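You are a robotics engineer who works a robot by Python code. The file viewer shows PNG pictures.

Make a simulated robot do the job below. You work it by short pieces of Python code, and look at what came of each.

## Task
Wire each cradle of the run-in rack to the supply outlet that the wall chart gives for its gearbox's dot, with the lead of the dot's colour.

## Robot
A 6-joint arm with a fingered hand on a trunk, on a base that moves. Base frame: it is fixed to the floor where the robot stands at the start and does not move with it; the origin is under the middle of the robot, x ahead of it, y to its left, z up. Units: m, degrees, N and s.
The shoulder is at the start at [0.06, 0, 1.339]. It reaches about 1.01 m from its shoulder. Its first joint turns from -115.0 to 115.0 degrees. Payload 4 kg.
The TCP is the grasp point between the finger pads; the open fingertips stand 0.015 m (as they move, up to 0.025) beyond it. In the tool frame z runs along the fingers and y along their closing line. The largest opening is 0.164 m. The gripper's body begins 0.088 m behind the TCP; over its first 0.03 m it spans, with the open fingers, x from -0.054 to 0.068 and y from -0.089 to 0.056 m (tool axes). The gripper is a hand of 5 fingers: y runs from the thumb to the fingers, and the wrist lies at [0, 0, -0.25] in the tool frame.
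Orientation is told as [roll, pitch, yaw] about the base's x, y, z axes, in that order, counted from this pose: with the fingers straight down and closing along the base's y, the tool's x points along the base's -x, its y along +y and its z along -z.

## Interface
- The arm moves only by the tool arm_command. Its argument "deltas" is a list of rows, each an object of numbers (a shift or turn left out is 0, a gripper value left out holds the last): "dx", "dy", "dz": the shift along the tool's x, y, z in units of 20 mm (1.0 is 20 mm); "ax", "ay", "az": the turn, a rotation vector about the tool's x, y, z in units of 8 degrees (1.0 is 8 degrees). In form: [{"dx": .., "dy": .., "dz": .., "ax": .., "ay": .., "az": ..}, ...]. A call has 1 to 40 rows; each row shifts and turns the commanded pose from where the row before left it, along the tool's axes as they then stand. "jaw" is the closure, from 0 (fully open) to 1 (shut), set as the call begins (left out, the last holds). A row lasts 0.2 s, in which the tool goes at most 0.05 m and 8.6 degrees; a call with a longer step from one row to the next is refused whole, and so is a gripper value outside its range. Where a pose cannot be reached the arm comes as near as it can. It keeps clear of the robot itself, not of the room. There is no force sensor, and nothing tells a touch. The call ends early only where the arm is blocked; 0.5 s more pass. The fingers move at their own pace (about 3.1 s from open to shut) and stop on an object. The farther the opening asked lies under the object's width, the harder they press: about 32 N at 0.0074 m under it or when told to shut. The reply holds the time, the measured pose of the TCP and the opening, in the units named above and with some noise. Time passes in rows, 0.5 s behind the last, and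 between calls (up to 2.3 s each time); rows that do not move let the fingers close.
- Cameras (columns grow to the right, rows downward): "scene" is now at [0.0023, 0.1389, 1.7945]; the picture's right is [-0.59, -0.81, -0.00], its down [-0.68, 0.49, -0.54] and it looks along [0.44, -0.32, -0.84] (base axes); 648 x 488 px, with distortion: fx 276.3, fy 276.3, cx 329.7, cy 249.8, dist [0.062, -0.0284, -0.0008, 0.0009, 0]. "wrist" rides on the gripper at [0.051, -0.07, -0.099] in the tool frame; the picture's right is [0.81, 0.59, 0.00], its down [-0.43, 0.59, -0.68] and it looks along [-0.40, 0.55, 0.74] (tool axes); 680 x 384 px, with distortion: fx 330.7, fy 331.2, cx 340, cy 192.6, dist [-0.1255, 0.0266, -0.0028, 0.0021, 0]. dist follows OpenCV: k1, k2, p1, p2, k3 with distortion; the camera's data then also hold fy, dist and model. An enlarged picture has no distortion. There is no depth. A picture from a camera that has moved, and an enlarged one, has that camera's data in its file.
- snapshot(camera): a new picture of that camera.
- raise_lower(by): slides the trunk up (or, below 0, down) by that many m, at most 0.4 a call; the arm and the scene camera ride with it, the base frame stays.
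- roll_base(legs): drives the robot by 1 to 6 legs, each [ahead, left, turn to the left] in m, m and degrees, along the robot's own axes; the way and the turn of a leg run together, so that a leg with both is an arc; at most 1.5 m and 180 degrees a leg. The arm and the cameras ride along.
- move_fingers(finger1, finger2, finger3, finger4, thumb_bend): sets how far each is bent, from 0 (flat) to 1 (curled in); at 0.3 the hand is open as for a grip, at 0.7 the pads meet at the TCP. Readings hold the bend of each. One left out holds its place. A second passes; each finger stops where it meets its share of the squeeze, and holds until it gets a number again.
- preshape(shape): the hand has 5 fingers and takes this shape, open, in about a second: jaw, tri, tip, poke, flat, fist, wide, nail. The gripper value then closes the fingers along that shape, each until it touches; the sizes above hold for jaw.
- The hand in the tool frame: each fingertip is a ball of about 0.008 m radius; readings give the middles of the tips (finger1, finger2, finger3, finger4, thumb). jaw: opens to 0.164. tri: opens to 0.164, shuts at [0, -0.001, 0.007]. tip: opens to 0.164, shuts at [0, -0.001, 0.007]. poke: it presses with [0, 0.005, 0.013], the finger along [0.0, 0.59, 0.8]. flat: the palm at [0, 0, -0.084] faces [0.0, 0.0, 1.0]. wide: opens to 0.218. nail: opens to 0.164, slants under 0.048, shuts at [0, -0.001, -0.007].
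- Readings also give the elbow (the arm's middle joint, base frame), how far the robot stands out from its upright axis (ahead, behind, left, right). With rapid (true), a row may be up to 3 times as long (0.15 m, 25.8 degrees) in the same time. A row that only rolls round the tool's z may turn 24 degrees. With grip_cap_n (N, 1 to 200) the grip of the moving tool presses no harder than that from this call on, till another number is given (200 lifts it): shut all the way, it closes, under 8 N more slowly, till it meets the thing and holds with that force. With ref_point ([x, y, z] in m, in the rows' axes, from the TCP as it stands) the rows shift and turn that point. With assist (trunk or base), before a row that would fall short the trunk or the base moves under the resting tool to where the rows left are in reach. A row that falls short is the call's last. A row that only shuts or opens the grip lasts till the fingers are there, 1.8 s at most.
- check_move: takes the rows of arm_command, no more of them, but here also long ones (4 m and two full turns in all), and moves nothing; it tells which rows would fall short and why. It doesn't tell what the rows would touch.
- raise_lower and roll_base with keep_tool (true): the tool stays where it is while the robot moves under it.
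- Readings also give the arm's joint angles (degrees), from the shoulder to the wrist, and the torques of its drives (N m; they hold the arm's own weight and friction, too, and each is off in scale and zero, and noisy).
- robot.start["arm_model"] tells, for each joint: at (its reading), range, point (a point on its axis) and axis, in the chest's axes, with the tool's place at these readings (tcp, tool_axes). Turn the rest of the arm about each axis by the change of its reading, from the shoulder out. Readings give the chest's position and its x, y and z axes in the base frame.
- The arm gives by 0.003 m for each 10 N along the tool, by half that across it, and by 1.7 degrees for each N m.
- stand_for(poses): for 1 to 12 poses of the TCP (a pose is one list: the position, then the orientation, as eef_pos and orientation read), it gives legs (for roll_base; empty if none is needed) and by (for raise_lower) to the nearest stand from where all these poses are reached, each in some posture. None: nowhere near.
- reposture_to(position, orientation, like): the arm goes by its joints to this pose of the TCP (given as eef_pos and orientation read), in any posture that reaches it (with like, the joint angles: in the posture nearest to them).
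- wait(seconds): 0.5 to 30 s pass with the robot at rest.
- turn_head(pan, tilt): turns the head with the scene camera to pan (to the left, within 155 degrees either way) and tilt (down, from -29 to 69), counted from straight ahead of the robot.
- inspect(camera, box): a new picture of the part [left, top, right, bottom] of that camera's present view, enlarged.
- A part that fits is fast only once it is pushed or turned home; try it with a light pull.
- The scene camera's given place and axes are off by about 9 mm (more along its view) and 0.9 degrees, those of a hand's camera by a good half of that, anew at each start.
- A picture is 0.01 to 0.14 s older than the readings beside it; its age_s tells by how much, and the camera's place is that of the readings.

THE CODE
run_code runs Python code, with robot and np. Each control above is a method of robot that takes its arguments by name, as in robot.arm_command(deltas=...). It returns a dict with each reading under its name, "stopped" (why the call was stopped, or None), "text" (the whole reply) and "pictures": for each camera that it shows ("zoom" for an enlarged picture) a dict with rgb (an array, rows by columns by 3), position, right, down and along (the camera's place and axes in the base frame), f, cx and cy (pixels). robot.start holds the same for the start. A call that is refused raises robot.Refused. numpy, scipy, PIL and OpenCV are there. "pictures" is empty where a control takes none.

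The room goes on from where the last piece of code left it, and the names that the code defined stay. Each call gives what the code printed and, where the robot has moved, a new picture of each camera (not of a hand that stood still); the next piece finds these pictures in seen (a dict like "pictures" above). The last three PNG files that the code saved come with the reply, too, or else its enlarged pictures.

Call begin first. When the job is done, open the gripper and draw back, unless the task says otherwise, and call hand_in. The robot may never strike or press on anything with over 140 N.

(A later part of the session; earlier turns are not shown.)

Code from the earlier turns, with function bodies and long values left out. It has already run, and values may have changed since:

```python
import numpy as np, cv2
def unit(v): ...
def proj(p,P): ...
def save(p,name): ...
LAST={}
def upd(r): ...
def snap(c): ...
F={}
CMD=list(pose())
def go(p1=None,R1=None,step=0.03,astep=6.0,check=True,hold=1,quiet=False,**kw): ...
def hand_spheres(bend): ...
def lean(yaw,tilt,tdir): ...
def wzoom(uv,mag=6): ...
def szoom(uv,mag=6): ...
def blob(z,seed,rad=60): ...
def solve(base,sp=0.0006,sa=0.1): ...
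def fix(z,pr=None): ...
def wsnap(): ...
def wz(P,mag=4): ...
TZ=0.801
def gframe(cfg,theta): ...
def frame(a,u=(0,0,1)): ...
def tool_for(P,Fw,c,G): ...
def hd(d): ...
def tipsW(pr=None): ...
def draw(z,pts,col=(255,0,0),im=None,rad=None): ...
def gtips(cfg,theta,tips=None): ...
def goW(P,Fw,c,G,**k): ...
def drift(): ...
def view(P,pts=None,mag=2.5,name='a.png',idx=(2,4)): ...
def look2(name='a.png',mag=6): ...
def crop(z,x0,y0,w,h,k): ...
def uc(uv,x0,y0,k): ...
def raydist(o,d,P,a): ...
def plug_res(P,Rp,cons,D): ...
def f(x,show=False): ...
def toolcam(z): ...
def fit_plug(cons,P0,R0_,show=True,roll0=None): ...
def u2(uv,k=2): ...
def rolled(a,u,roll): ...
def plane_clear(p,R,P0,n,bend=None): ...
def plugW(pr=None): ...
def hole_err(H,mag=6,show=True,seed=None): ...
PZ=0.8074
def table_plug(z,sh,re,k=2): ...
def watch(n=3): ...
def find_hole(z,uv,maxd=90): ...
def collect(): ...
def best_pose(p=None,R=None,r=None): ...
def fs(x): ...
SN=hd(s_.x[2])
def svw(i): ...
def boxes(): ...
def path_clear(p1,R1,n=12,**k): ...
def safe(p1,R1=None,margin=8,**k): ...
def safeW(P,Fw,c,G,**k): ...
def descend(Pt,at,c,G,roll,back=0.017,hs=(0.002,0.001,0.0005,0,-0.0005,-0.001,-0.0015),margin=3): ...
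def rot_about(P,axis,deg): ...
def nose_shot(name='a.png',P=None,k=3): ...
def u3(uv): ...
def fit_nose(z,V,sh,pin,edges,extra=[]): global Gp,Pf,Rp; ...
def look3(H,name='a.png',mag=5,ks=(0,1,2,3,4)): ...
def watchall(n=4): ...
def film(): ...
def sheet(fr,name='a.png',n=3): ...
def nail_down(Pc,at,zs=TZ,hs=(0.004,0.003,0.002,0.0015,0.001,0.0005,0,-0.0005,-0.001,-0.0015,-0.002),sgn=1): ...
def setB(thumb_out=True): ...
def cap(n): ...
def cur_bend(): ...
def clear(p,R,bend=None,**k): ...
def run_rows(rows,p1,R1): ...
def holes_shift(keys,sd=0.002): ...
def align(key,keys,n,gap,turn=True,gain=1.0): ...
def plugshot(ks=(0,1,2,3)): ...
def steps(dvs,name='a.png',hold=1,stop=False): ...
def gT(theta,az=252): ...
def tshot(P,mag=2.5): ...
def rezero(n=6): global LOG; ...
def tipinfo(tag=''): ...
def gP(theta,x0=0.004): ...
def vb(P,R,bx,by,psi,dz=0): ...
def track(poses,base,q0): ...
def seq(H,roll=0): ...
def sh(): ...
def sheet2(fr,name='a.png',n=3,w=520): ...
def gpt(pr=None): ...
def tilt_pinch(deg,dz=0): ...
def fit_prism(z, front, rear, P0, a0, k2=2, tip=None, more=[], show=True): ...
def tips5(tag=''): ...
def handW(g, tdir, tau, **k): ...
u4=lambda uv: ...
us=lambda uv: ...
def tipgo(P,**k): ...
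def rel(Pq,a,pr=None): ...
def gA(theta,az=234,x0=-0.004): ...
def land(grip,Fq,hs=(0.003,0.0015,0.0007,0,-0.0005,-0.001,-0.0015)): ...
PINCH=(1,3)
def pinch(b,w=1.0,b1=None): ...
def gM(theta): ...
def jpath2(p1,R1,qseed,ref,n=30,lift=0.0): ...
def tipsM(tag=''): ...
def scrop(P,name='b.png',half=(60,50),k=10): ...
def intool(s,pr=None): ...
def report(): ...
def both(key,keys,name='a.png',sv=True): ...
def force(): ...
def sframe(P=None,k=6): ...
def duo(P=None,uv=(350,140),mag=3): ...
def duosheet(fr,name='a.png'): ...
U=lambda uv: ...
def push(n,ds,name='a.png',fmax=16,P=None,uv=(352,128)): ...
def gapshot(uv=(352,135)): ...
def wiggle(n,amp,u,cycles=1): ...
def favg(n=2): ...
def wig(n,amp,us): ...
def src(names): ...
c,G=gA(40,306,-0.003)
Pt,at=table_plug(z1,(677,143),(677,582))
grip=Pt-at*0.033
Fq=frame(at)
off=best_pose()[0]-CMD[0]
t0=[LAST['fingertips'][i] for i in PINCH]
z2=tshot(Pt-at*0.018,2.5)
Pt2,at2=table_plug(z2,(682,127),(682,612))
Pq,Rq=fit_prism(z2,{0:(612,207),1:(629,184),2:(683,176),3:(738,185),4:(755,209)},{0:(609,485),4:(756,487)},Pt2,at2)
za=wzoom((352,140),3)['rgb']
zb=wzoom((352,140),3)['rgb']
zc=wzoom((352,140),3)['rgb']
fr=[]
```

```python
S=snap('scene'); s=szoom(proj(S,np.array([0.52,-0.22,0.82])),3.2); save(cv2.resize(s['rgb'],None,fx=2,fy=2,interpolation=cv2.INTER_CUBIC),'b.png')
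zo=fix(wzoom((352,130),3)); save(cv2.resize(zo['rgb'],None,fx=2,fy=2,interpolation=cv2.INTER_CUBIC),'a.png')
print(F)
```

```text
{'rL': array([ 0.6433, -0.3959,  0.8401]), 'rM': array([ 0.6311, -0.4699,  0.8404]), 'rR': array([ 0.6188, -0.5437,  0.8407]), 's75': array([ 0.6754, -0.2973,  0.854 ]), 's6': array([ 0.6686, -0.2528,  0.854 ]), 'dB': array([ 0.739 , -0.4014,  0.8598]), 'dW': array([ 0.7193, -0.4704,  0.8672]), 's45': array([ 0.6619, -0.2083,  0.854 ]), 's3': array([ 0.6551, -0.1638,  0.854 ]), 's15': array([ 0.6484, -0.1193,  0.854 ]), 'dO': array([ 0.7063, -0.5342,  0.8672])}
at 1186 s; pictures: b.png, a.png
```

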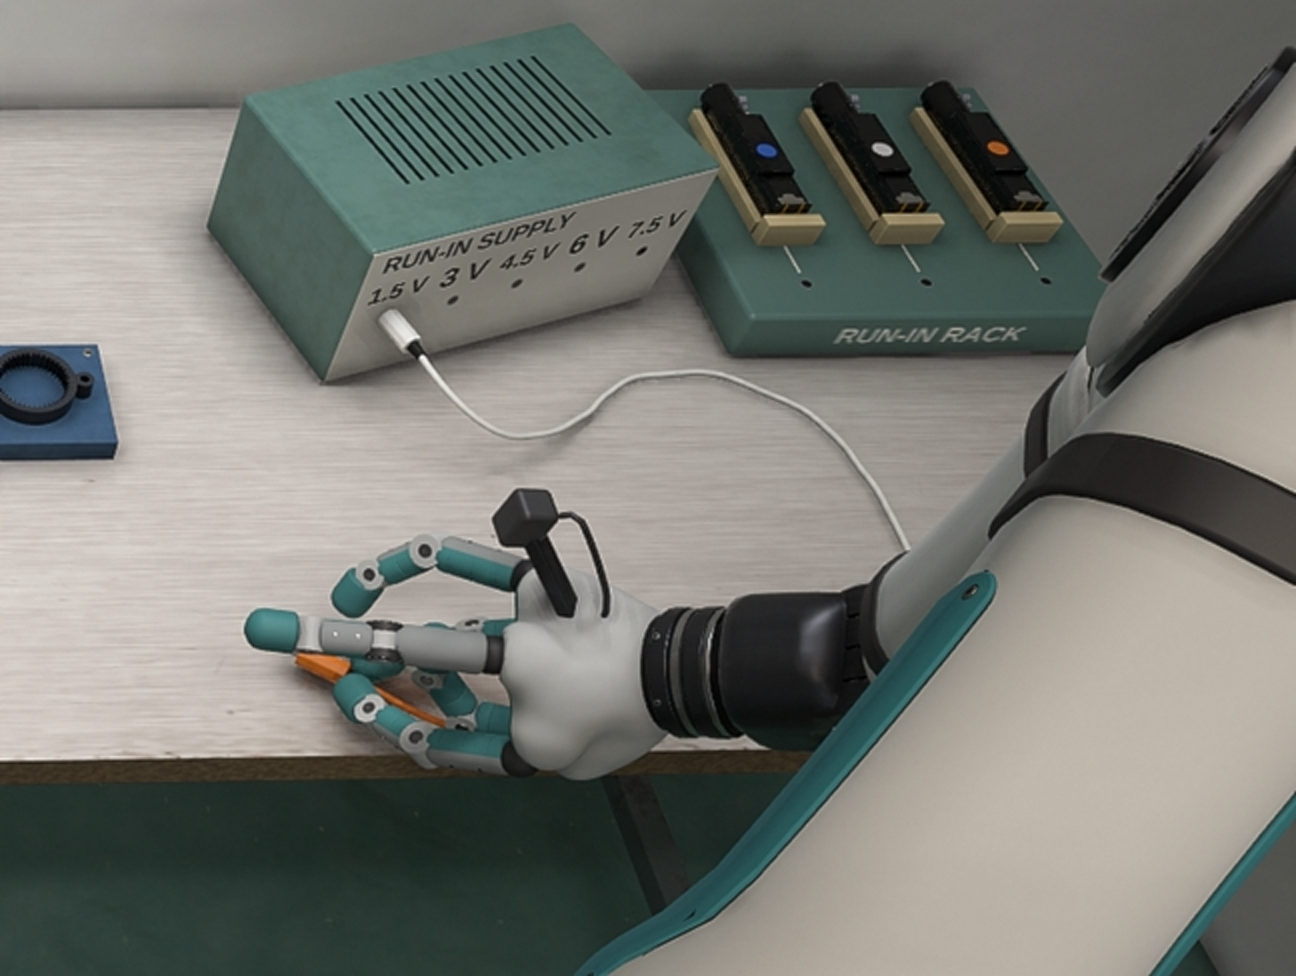

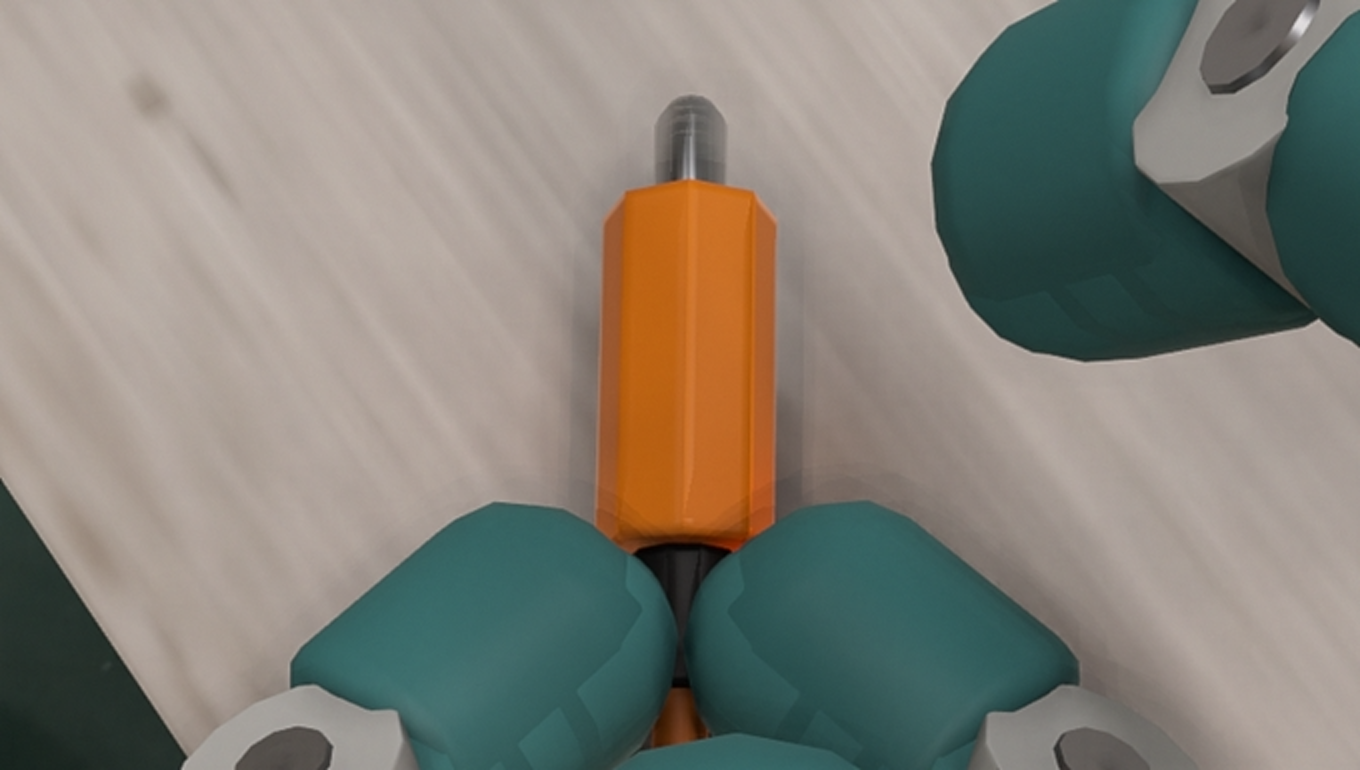

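```python
p_,R_=zo['tool']
Pq,Rq=fit_prism(zo,{0:(604,217),1:(626,191),2:(690,179),3:(753,191),4:(776,222)},{1:(620,533),3:(750,535)},p_+R_@c+at*0.033,at)
Pf=R_.T@(Pq-p_); Rp=R_.T@Rq; report()
# planned poses
def plugpose(P,a,roll=0):
    Fw=rolled(a,[0,0,1],roll); Gp=frame(Rp[:,0],G[:,2]); return tool_for(np.array(P),Fw,Pf,Gp)
way=[plugpose([0.49,-0.02,0.825],hd(35)),plugpose([0.53,-0.09,0.86],hd(20)),plugpose([0.56,-0.20,0.88],hd(8.2)),plugpose(F['s45']-SN*0.03,hd(8.2)),plugpose(F['s45']-SN*0.009,hd(8.2))]
print(track(way,(-0.038,0.248,0.3),LAST['joint angles']))
for w in way: print(clear(*w))
```

```text
P [0.4542 0.0068 0.8148] a [ 0.71   0.702 -0.054] head 44.6 elev -3.1 rms 0.42 sd [0.19 0.16 0.51] [0.6 0.1] sg 1
grasp frame front [33.3 -0.3 -6.1] axis [ 0.998 -0.017 -0.053] theta 36.9
   f1 [-13.3 -21.8  31. ] 37.9
   f2 [-33.4  -8.2   5.7] 10.0
   f4 [-33.7   9.5   4. ] 10.3
[([56, 49, 0, 107, 72, 57, -8], 0.0), ([56, 46, 0, 105, 80, 52, 0], 0.0), ([58, 50, 0, 93, 81, 48, 12], 0.0), ([53, 59, 0, 79, 80, 46, 20], 0.0), ([52, 60, 0, 76, 80, 45, 22], 0.0)]
[(20.1, 'table', 'f4.3.00'), (119.5, 'w_s', 'f1.2.00'), (136.1, 'tray', 'f1.3.00'), (148.6, 'supply', 'f1.2.00')]
[(55.1, 'table', 'f4.3.00'), (73.1, 'w_s', 'f1.3.00'), (114.0, 'supply', 'f1.3.00'), (153.3, 'tray', 'th.3.00')]
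[(75.1, 'table', 'f4.3.00'), (94.1, 'w_s', 'f4.3.00'), (96.2, 'supply', 'th.3.00'), (151.5, 'rack', 'f1.3.00')]
[(26.7, 'supply', 'th.3.00'), (49.1, 'table', 'f4.3.00'), (60.6, 'w_s', 'f4.2.00'), (100.4, 'rack', 'f2.1.00')]
[(14.9, 'supply', 'f1.3.00'), (49.1, 'table', 'f4.3.00'), (51.1, 'w_s', 'f4.1.50'), (93.1, 'rack', 'f2.1.00')]
at 1186 s; pictures: none, as the robot has not moved
```

```python
def Gs(): return wzoom((352,140),3)['rgb'][:,190:490]
def strip(fr,name='a.png',k=1.3): save(np.hstack([cv2.resize(x,None,fx=k,fy=k,interpolation=cv2.INTER_CUBIC) for x in fr]),name)
zc0=gpt()[2]; fr=[]
for P,h in (([0.455,-0.015],42),([0.478,-0.025],36),([0.495,-0.04],30)):
    safeW(np.array(P+[zc0]),frame(hd(h)),c,G,step=0.004,astep=1.5,hold=1,margin=3,quiet=True); fr.append(Gs()); tipinfo()
strip(fr)
S=snap('scene'); s=szoom(proj(S,np.array([0.48,-0.18,0.82])),3.2); save(cv2.resize(s['rgb'],None,fx=2,fy=2,interpolation=cv2.INTER_CUBIC),'b.png')
```

```text
bend [0.7, 0.69] gap 17.7 tips(a,l,u) [[0.1, -7.9, 1.4], [-0.0, 9.8, -0.3]] err [-3.   1.   1.1] tq -21.75 -7.01
 bend [0.7, 0.69] gap 17.7 tips(a,l,u) [[0.1, -7.9, 1.4], [-0.0, 9.8, -0.3]] err [-1.8  1.4  2.2] tq -22.44 -6.99
 bend [0.7, 0.69] gap 17.7 tips(a,l,u) [[0.1, -7.9, 1.4], [-0.0, 9.8, -0.3]] err [-2.1  0.6  1.2] tq -21.83 -7.19
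at 1191 s; pictures: scene, wrist, a.png, b.png
```

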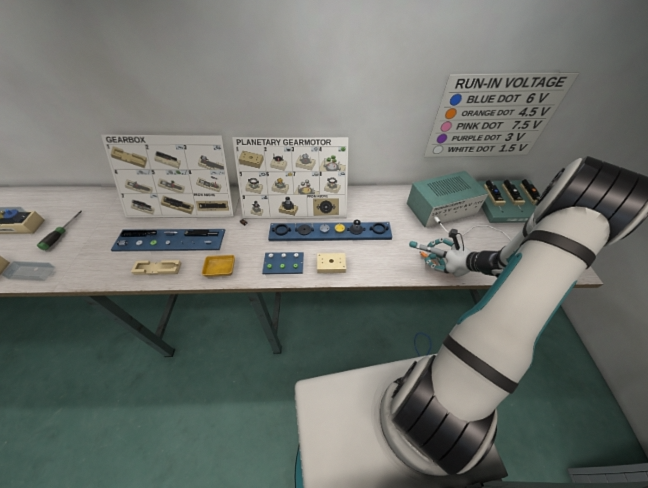

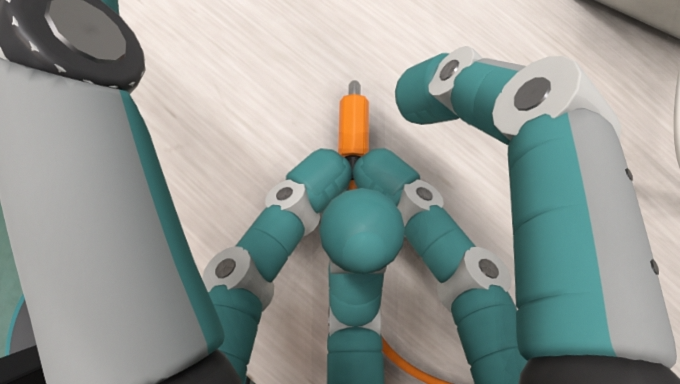

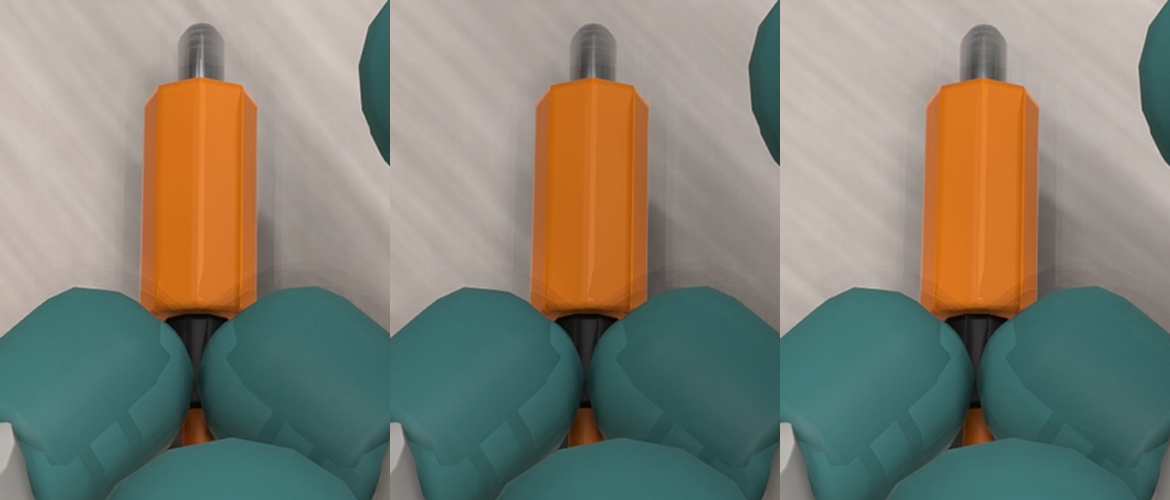

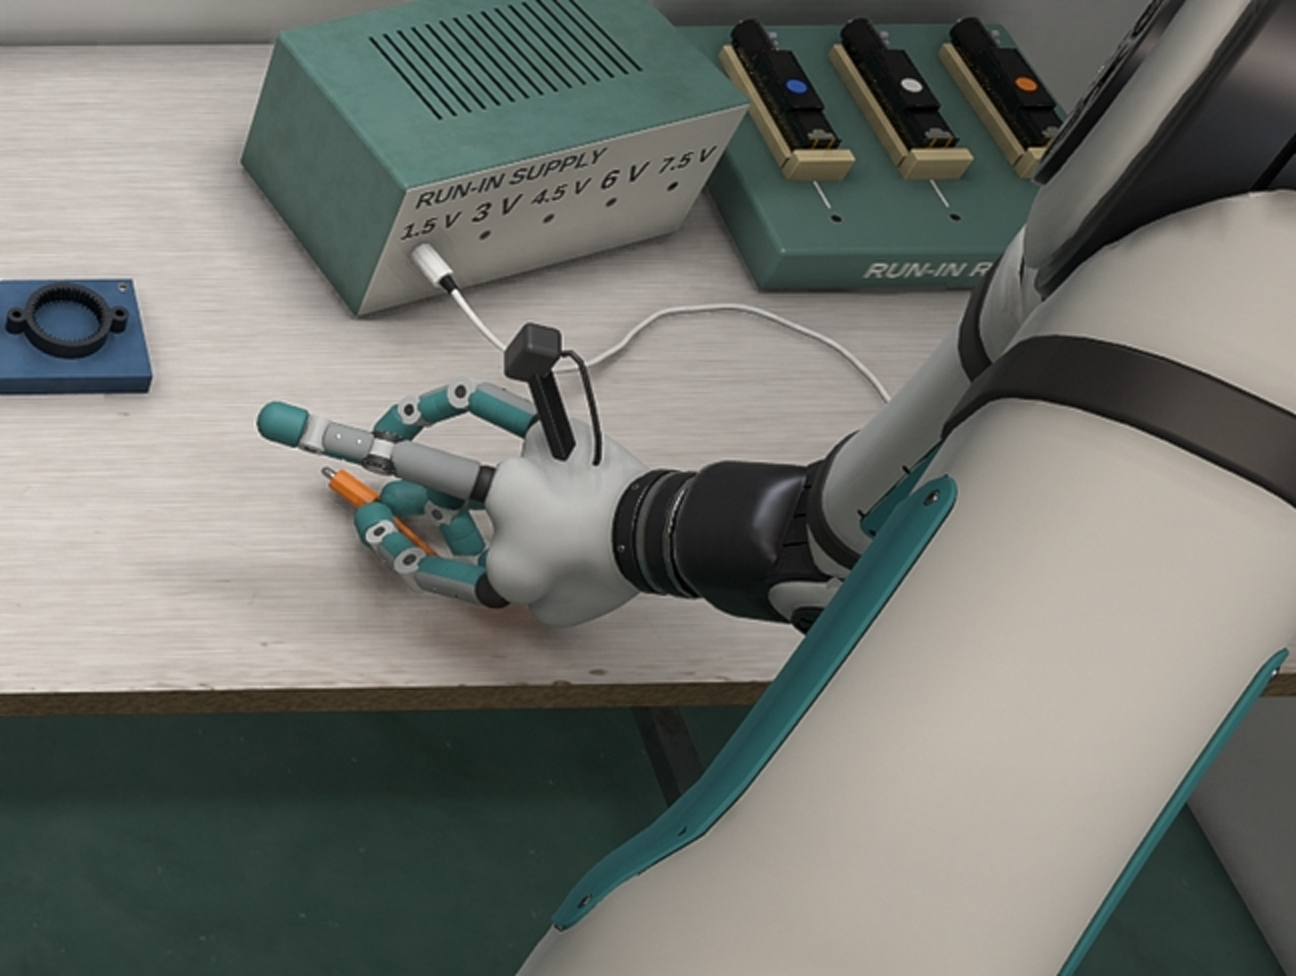

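```python
go(hold=2,quiet=True); TQ0=np.array(LAST['joint torques']); fr=[]
for d in (-0.006,-0.004,-0.003):
    go(CMD[0]+[0,0,d],step=0.002,hold=2,quiet=True,check=False); tipinfo(d); print('    z tips',tipsW()[[1,3],2]-TZ,force().round(1))
fr.append(Gs())
pinch(0.682); tipinfo('loose'); fr.append(Gs())
for d in (-0.0015,-0.0015,-0.0015):
    go(CMD[0]+[0,0,d],step=0.002,hold=2,quiet=True,check=False); tipinfo(d); f_=force(); print('    z tips',tipsW()[[1,3],2]-TZ,f_.round(1))
    if abs(f_[2])>6: break
fr.append(Gs()); strip(fr)
```

```text
-0.006 bend [0.7, 0.71] gap 13.6 tips(a,l,u) [[0.1, -7.9, 1.4], [-0.7, 5.7, 0.9]] err [-2.   1.3  1.7] tq -22.67 -6.63
    z tips [0.0163 0.0158] [-0.6  0.3 -1.4]
-0.004 bend [0.7, 0.71] gap 13.8 tips(a,l,u) [[-0.5, -8.1, 0.4], [-0.7, 5.7, 0.9]] err [-1.8  0.2  2.9] tq -20.74 -6.65
    z tips [0.0121 0.0125] [ 2.6  1.2 -4.8]
-0.003 bend [0.7, 0.71] gap 14.1 tips(a,l,u) [[0.2, -7.7, 1.4], [-0.1, 6.4, 2.2]] err [-0.9  1.2  1.6] tq -21.91 -6.5
    z tips [0.0099 0.0107] [ 0.3  0.7 -1.8]
loose bend [0.68, 0.7] gap 22.1 tips(a,l,u) [[-0.1, -11.8, -1.5], [-1.3, 10.3, 1.5]] err [-1.   1.   1.9] tq -20.65 -6.3
-0.0015 bend [0.68, 0.7] gap 19.9 tips(a,l,u) [[-0.5, -11.4, -0.0], [-0.7, 8.6, 2.8]] err [-0.7  1.6  3.7] tq -19.41 -4.73
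    z tips [0.0079 0.0107] [ 0.5  1.1 -7. ]
at 1199 s; pictures: scene, wrist, a.png
```

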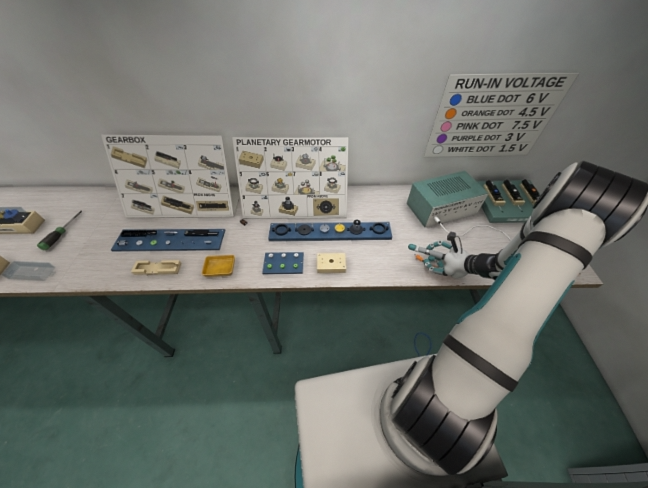

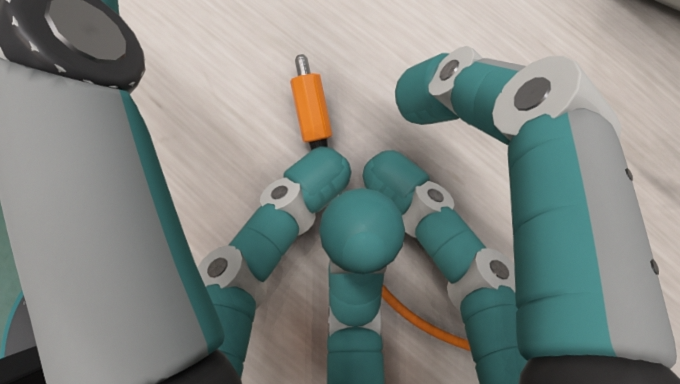

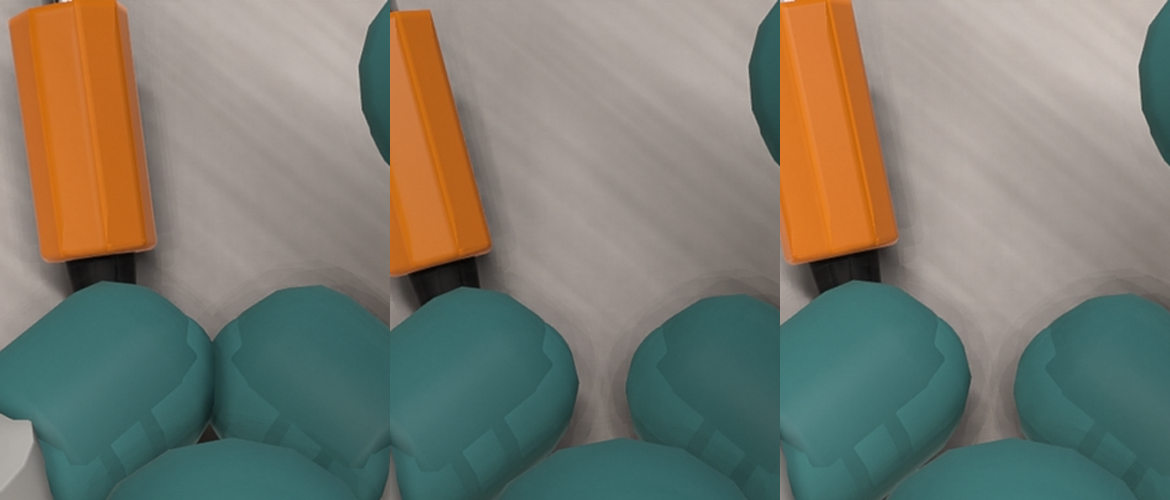

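```python
go(CMD[0]+[0,0,0.005],step=0.003,hold=1,quiet=True,check=False)
go(CMD[0]+[0,0,0.015],step=0.004,hold=2,quiet=True,check=False); pinch(0.66); tipinfo()
go(hold=2,quiet=True);go(hold=2,quiet=True)
z1=fix(wzoom((325,130),2.5)); save(cv2.resize(z1['rgb'],None,fx=2,fy=2,interpolation=cv2.INTER_CUBIC),'a.png')
```

```text
bend [0.66, 0.66] gap 31.4 tips(a,l,u) [[-1.4, -15.4, -1.5], [-1.6, 16.0, -1.9]] err [-0.2  1.5  1.5] tq -21.63 -7.5
at 1204 s; pictures: scene, wrist, a.png
```

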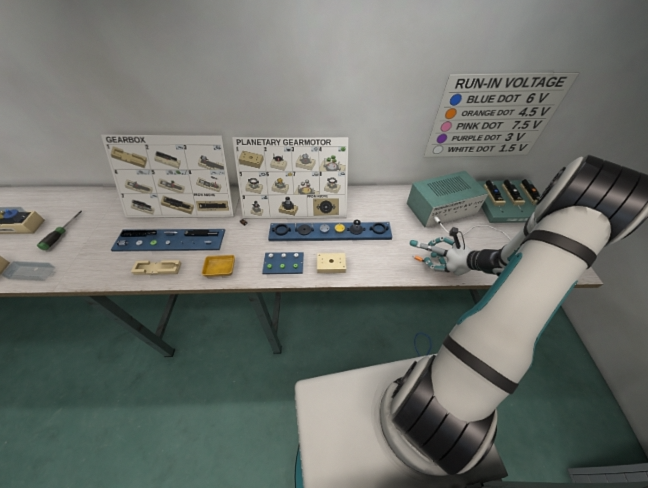

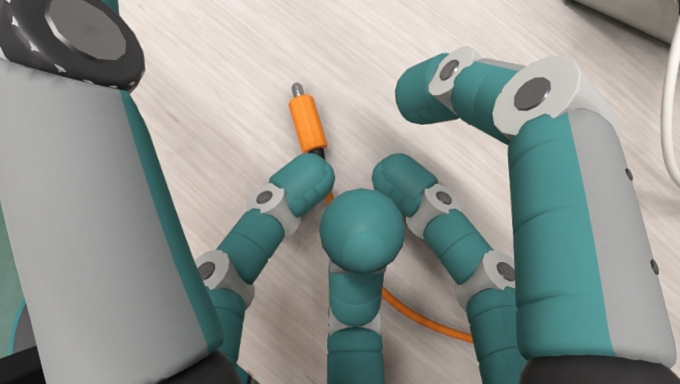

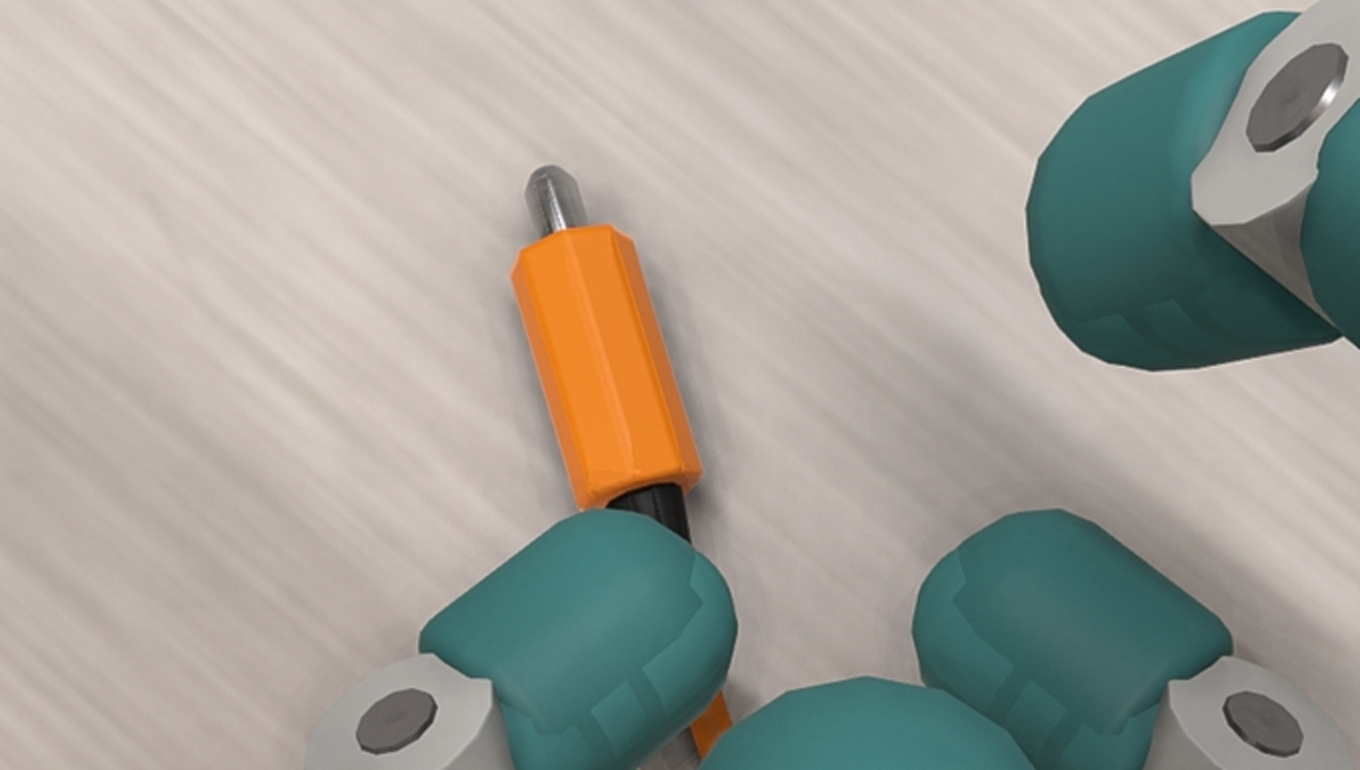

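```python
def lying(z,front,rear,P0,a0):
    P,R=fit_prism(z,front,rear,P0,a0); d=P-z['position']; k=(PZ-z['position'][2])/d[2]
    P2=z['position']+d*k; a=unit(R[:,0]*[1,1,0]); print('slid',P2.round(4),'by',round((k-1)*np.linalg.norm(d)*1000,1)); return P2,a
Pt,at=lying(z1,{0:(512,277),1:(521,252),2:(562,229),3:(609,224),4:(634,241)},{0:(577,507),4:(703,470)},gpt()+hd(30)*0.04-[0,0,0.02],hd(40))
grip=Pt-at*0.0335; grip[2]=TZ+0.010; Fq=frame(at)
pinch(0.674)
off=best_pose()[0]-CMD[0]; off[2]=0
safeW(grip+[0,0,0.010]-off,Fq,c,G,step=0.005,astep=3,hold=3,margin=3)
go(hold=2,quiet=True); go(hold=2,quiet=True)
z1=fix(wzoom((352,135),2.5)); save(cv2.resize(z1['rgb'],None,fx=2,fy=2,interpolation=cv2.INTER_CUBIC),'a.png')
```

```text
P [0.5163 0.0031 0.8042] a [ 0.68   0.727 -0.09 ] head 46.9 elev -5.2 rms 0.26 sd [0.19 0.21 0.58] [0.8 0.2] sg 1
slid [0.5154 0.0021 0.8074] by -3.4
t 1208.2 err mm [-0.9 -0.   0.1] deg [-0.08  0.2  -0.12] q [50.8, 52.0, 0.0, 99.4, 62.3, 58.8, -2.3] chest [-0.0345, 0.247, 1.141]
at 1210 s; pictures: scene, wrist, a.png
```

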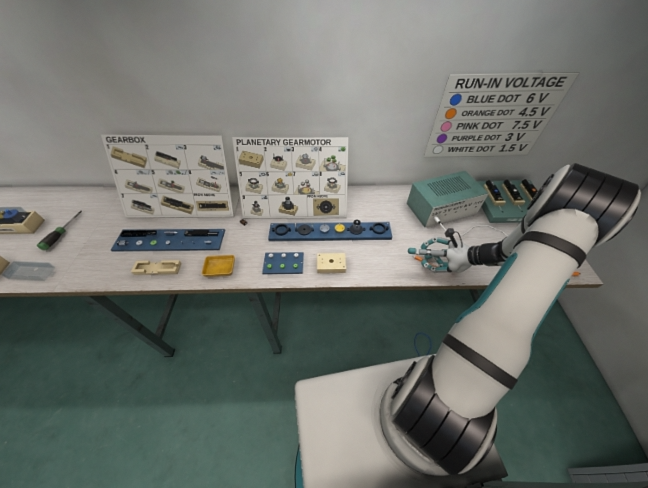

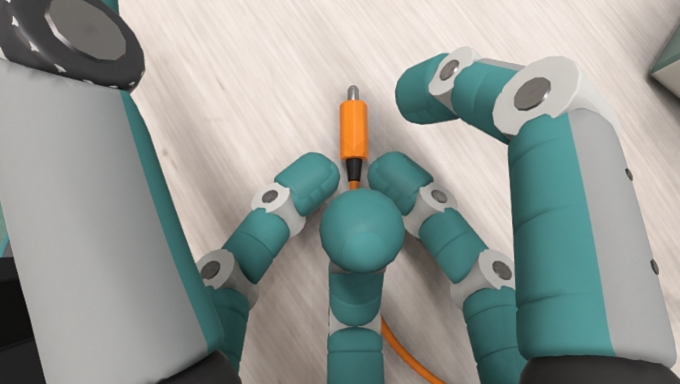

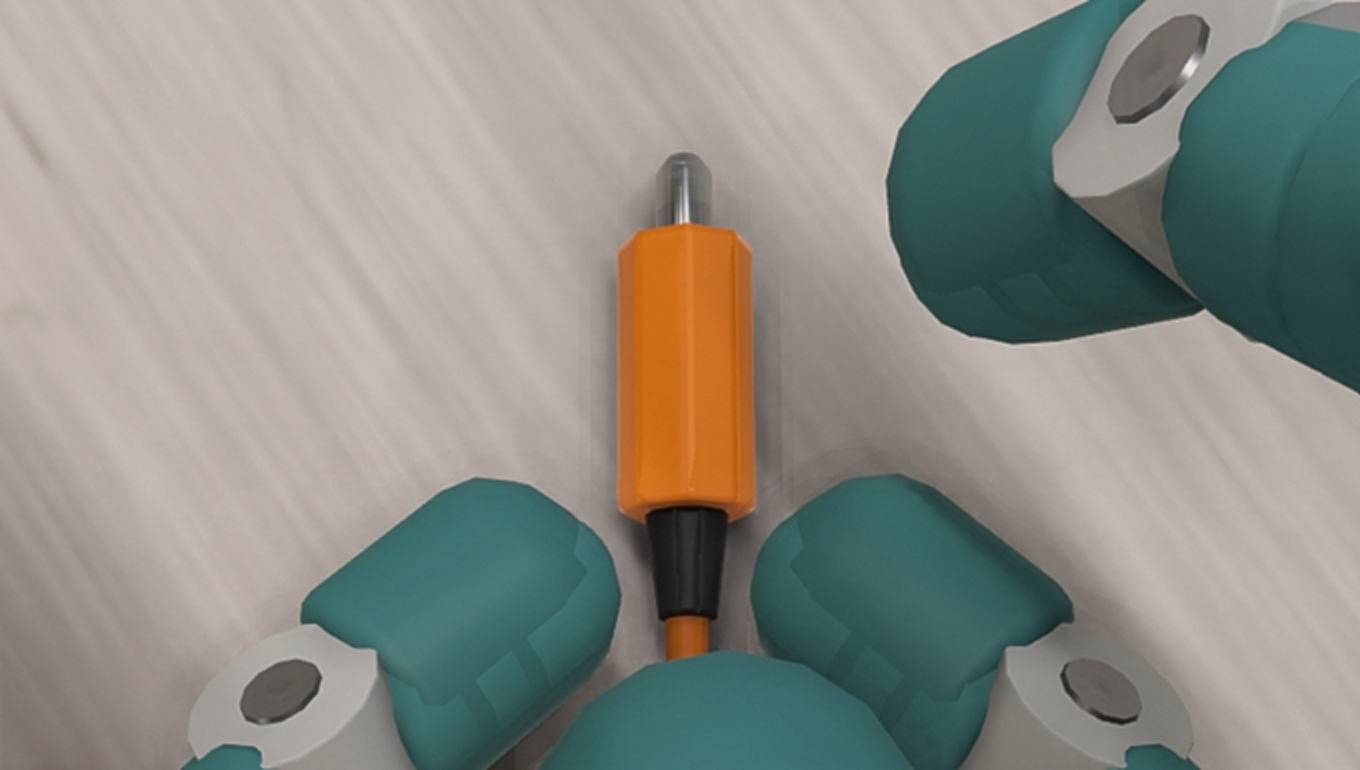

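```python
def tipsL(): return (np.array(LAST['fingertips'])[[1,3]]-c)@G*1000
def preland(Pt,at,back=0.0335,zs=TZ,fmax=4.5,dmax=2.0):
    global TQ0,Pf
    Fq=frame(at); L0=tipsL(); m=L0.mean(0)/1000
    grip=Pt-at*(back+m[0])-Fq[:,1]*m[1]; grip[2]=zs+0.008-m[2]
    off=best_pose()[0]-CMD[0]; off[2]=0; Pf=c.copy()
    goW(grip+[0,0,0.003]-off,Fq,c,G,step=0.003,hold=2,quiet=True,check=False)
    goW(grip+[0,0,0.000]-off,Fq,c,G,step=0.002,hold=2,quiet=True,check=False)
    T=[]
    for i in range(3): go(hold=1,quiet=True,check=False); T.append(LAST['joint torques'])
    TQ0=np.mean(T,0); e=best_pose()[0]-CMD[0]-off; e[2]=0; off=off+e*0.7
    for h in np.arange(-0.001,-0.0091,-0.001):
        goW(grip+[0,0,h]-off,Fq,c,G,step=0.002,hold=2,quiet=True,check=False); f_=favg(2); du=tipsL()[:,2]-L0[:,2]
        print(round(h*1000),'du',du.round(1),'z tips',((tipsW()[[1,3],2]-zs)*1000).round(1),'F',f_.round(1))
        if f_[2]<-fmax or du.min()>dmax: break
Pt,at=table_plug(z1,(683,173),(689,625))
preland(Pt,at)
rel(Pt,at); fr=[Gs()]
pinch(0.69); tipinfo('0.69'); fr.append(Gs()); print(tipsW()[[1,3],2]-TZ,force())
pinch(0.708); tipinfo('0.708'); fr.append(Gs()); print(tipsW()[[1,3],2]-TZ,force())
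strip(fr)
```

```text
front [0.5154 0.0006 0.8074] heading 47.6 len 44.29900496379495 (43.7)
-1 du [0.  0.4] z tips [8.9 8.3] F [ 0.3  0.3 -0.8]
-2 du [-0.9 -0.9] z tips [8.  6.8] F [-0.4 -0.1 -4.4]
-3 du [-0.7  0.8] z tips [7.4 7.9] F [ 0.5 -0.2 -5.2]
   f1 along -10.7 left/up [-20.7  27.4] perp 34.4 z 0.8348
   f2 along -33.8 left/up [-11.8   1. ] perp 11.9 z 0.8084
   f3 along -58.5 left/up [ 1.5 54.2] perp 54.2 z 0.8616
   f4 along -33.3 left/up [13.3  1.5] perp 13.4 z 0.8089
   th along 17.9 left/up [68.7 84.8] perp 109.1 z 0.8922
0.69 bend [0.69, 0.69] gap 20.5 tips(a,l,u) [[-1.3, -10.1, 0.1], [-1.2, 10.4, -0.4]] err [-1.6  2.6  2.8] tq -22.4 -6.63
[0.0084 0.0078] [-0.7044 -0.7646 -4.4503]
0.708 bend [0.69, 0.7] gap 16.8 tips(a,l,u) [[-0.1, -9.9, -0.4], [0.8, 7.0, 0.2]] err [-1.1  1.5  2.7] tq -21.78 -7.24
[0.0079 0.0084] [ 0.3196 -1.4312 -5.9647]
at 1223 s; pictures: scene, wrist, a.png
```

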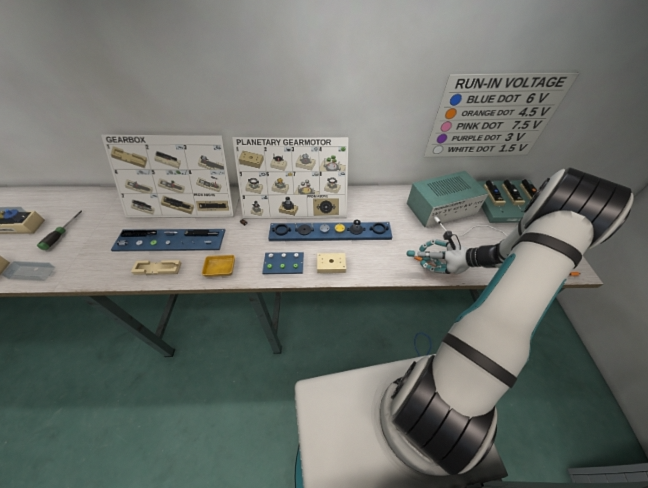

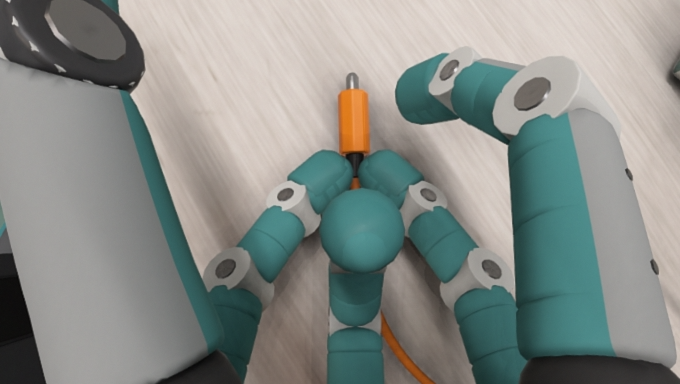

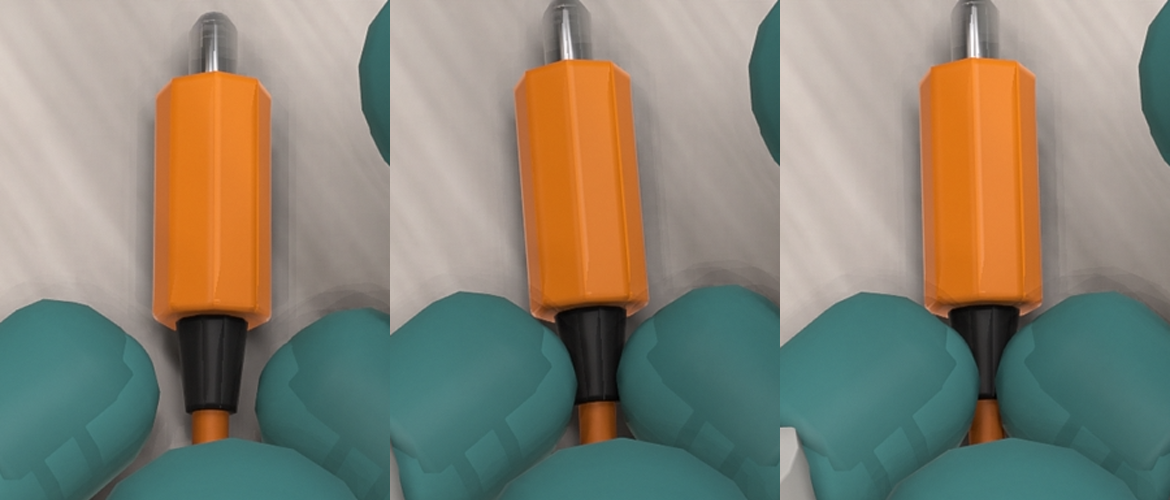

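```python
fr=[]
for d in (0.005,0.004,0.008):
    go(CMD[0]+[0,0,d],step=0.002,hold=2,quiet=True,check=False); tipinfo(d); fr.append(Gs())
upd(robot.wait(seconds=5)); tipinfo('wait'); fr.append(Gs()); strip(fr,'b.png',1.15)
zo=fix(wzoom((352,130),3)); save(cv2.resize(zo['rgb'],None,fx=2,fy=2,interpolation=cv2.INTER_CUBIC),'a.png')
```

```text
0.005 bend [0.69, 0.7] gap 13.8 tips(a,l,u) [[-3.2, -6.9, -4.4], [0.8, 7.0, 0.2]] err [-0.2  1.7  2.1] tq -22.89 -7.41
0.004 bend [0.7, 0.7] gap 12.1 tips(a,l,u) [[-7.5, -3.8, -6.2], [0.5, 8.3, 0.9]] err [-0.3  0.6  0.6] tq -23.29 -7.85
0.008 bend [0.7, 0.7] gap 10.7 tips(a,l,u) [[-10.4, -2.3, -8.8], [0.5, 8.3, 0.9]] err [-1.9  1.6  1.8] tq -22.51 -8.06
wait bend [0.7, 0.7] gap 10.7 tips(a,l,u) [[-10.4, -2.3, -8.8], [0.5, 8.3, 0.9]] err [-1.9  1.7  1.6] tq -22.65 -8.39
at 1233 s; pictures: scene, wrist, b.png, a.png
```

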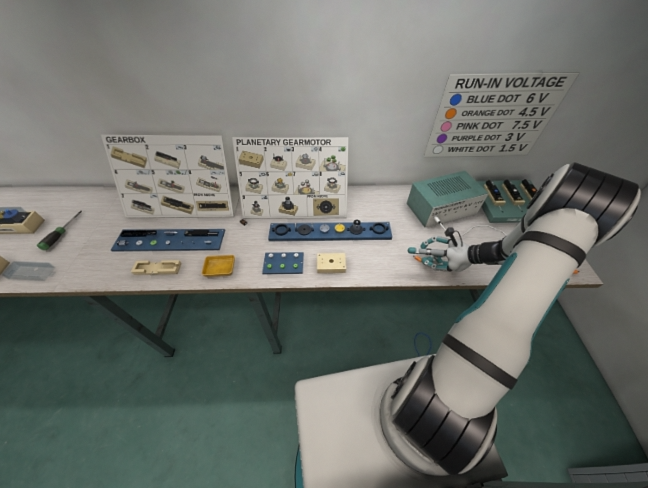

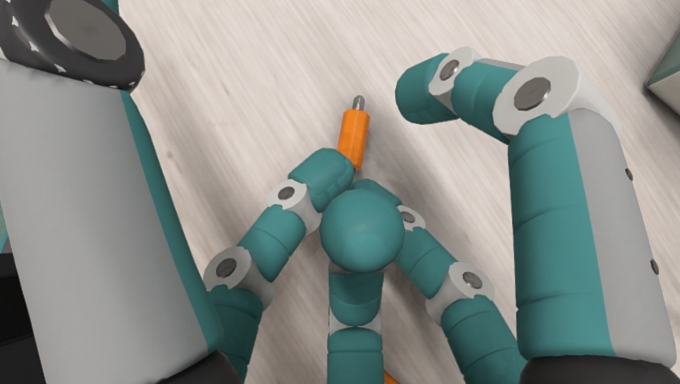

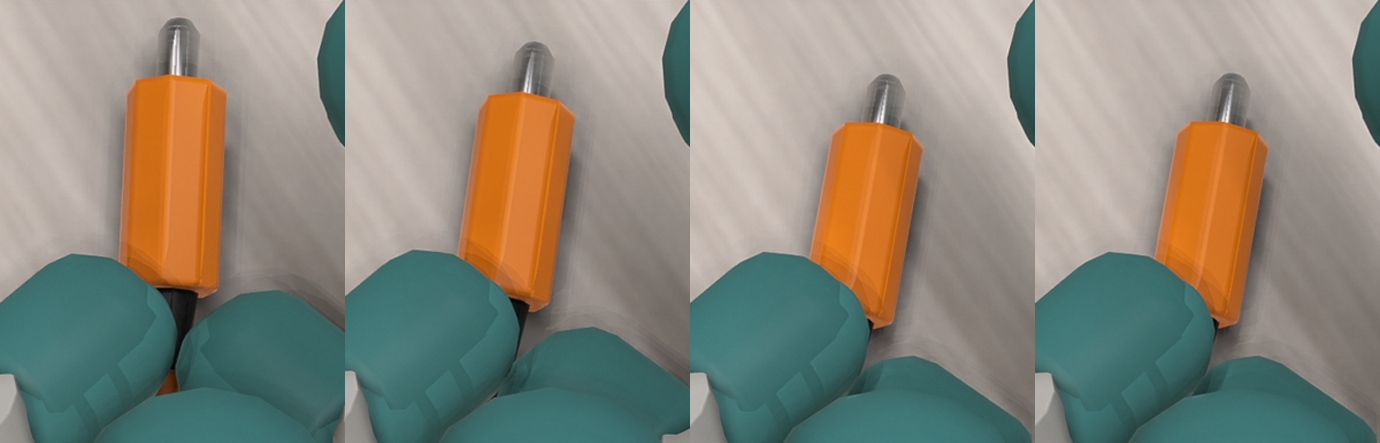

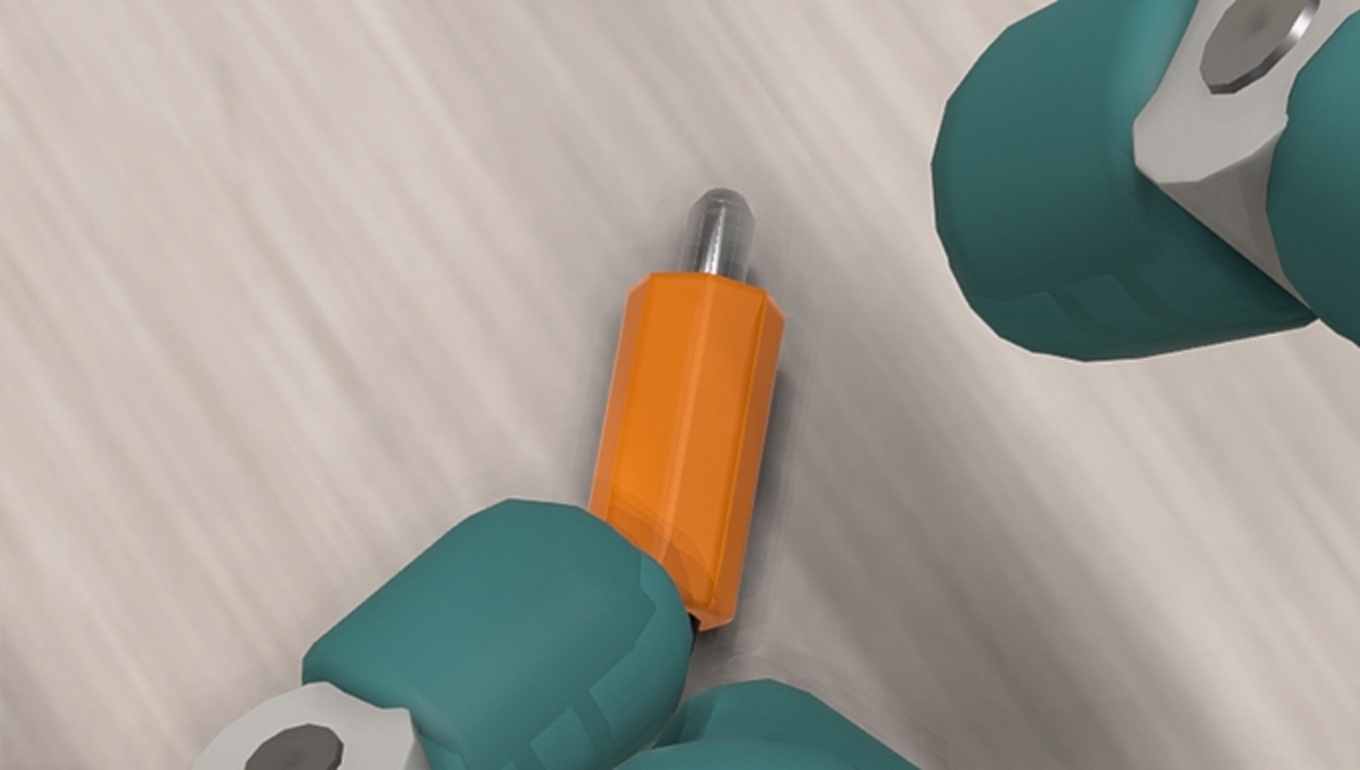

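```python
pinch(0.66); tipinfo('open')
go(CMD[0]+[0,0,0.004],step=0.002,hold=2,quiet=True,check=False)
pinch(0.674); tipinfo()
go(hold=2,quiet=True); go(hold=2,quiet=True)
z1=fix(wzoom((352,135),2.5)); save(cv2.resize(z1['rgb'],None,fx=2,fy=2,interpolation=cv2.INTER_CUBIC),'a.png')
```

```text
open bend [0.66, 0.66] gap 29.8 tips(a,l,u) [[-2.1, -14.3, -0.6], [-1.0, 15.6, -0.3]] err [-1.9  1.7  1.6] tq -23.38 -7.69
 bend [0.67, 0.67] gap 28.2 tips(a,l,u) [[-0.6, -15.0, -0.9], [-2.2, 13.2, -1.2]] err [-0.7  2.7  0.5] tq -22.59 -7.69
at 1239 s; pictures: scene, wrist, a.png
```

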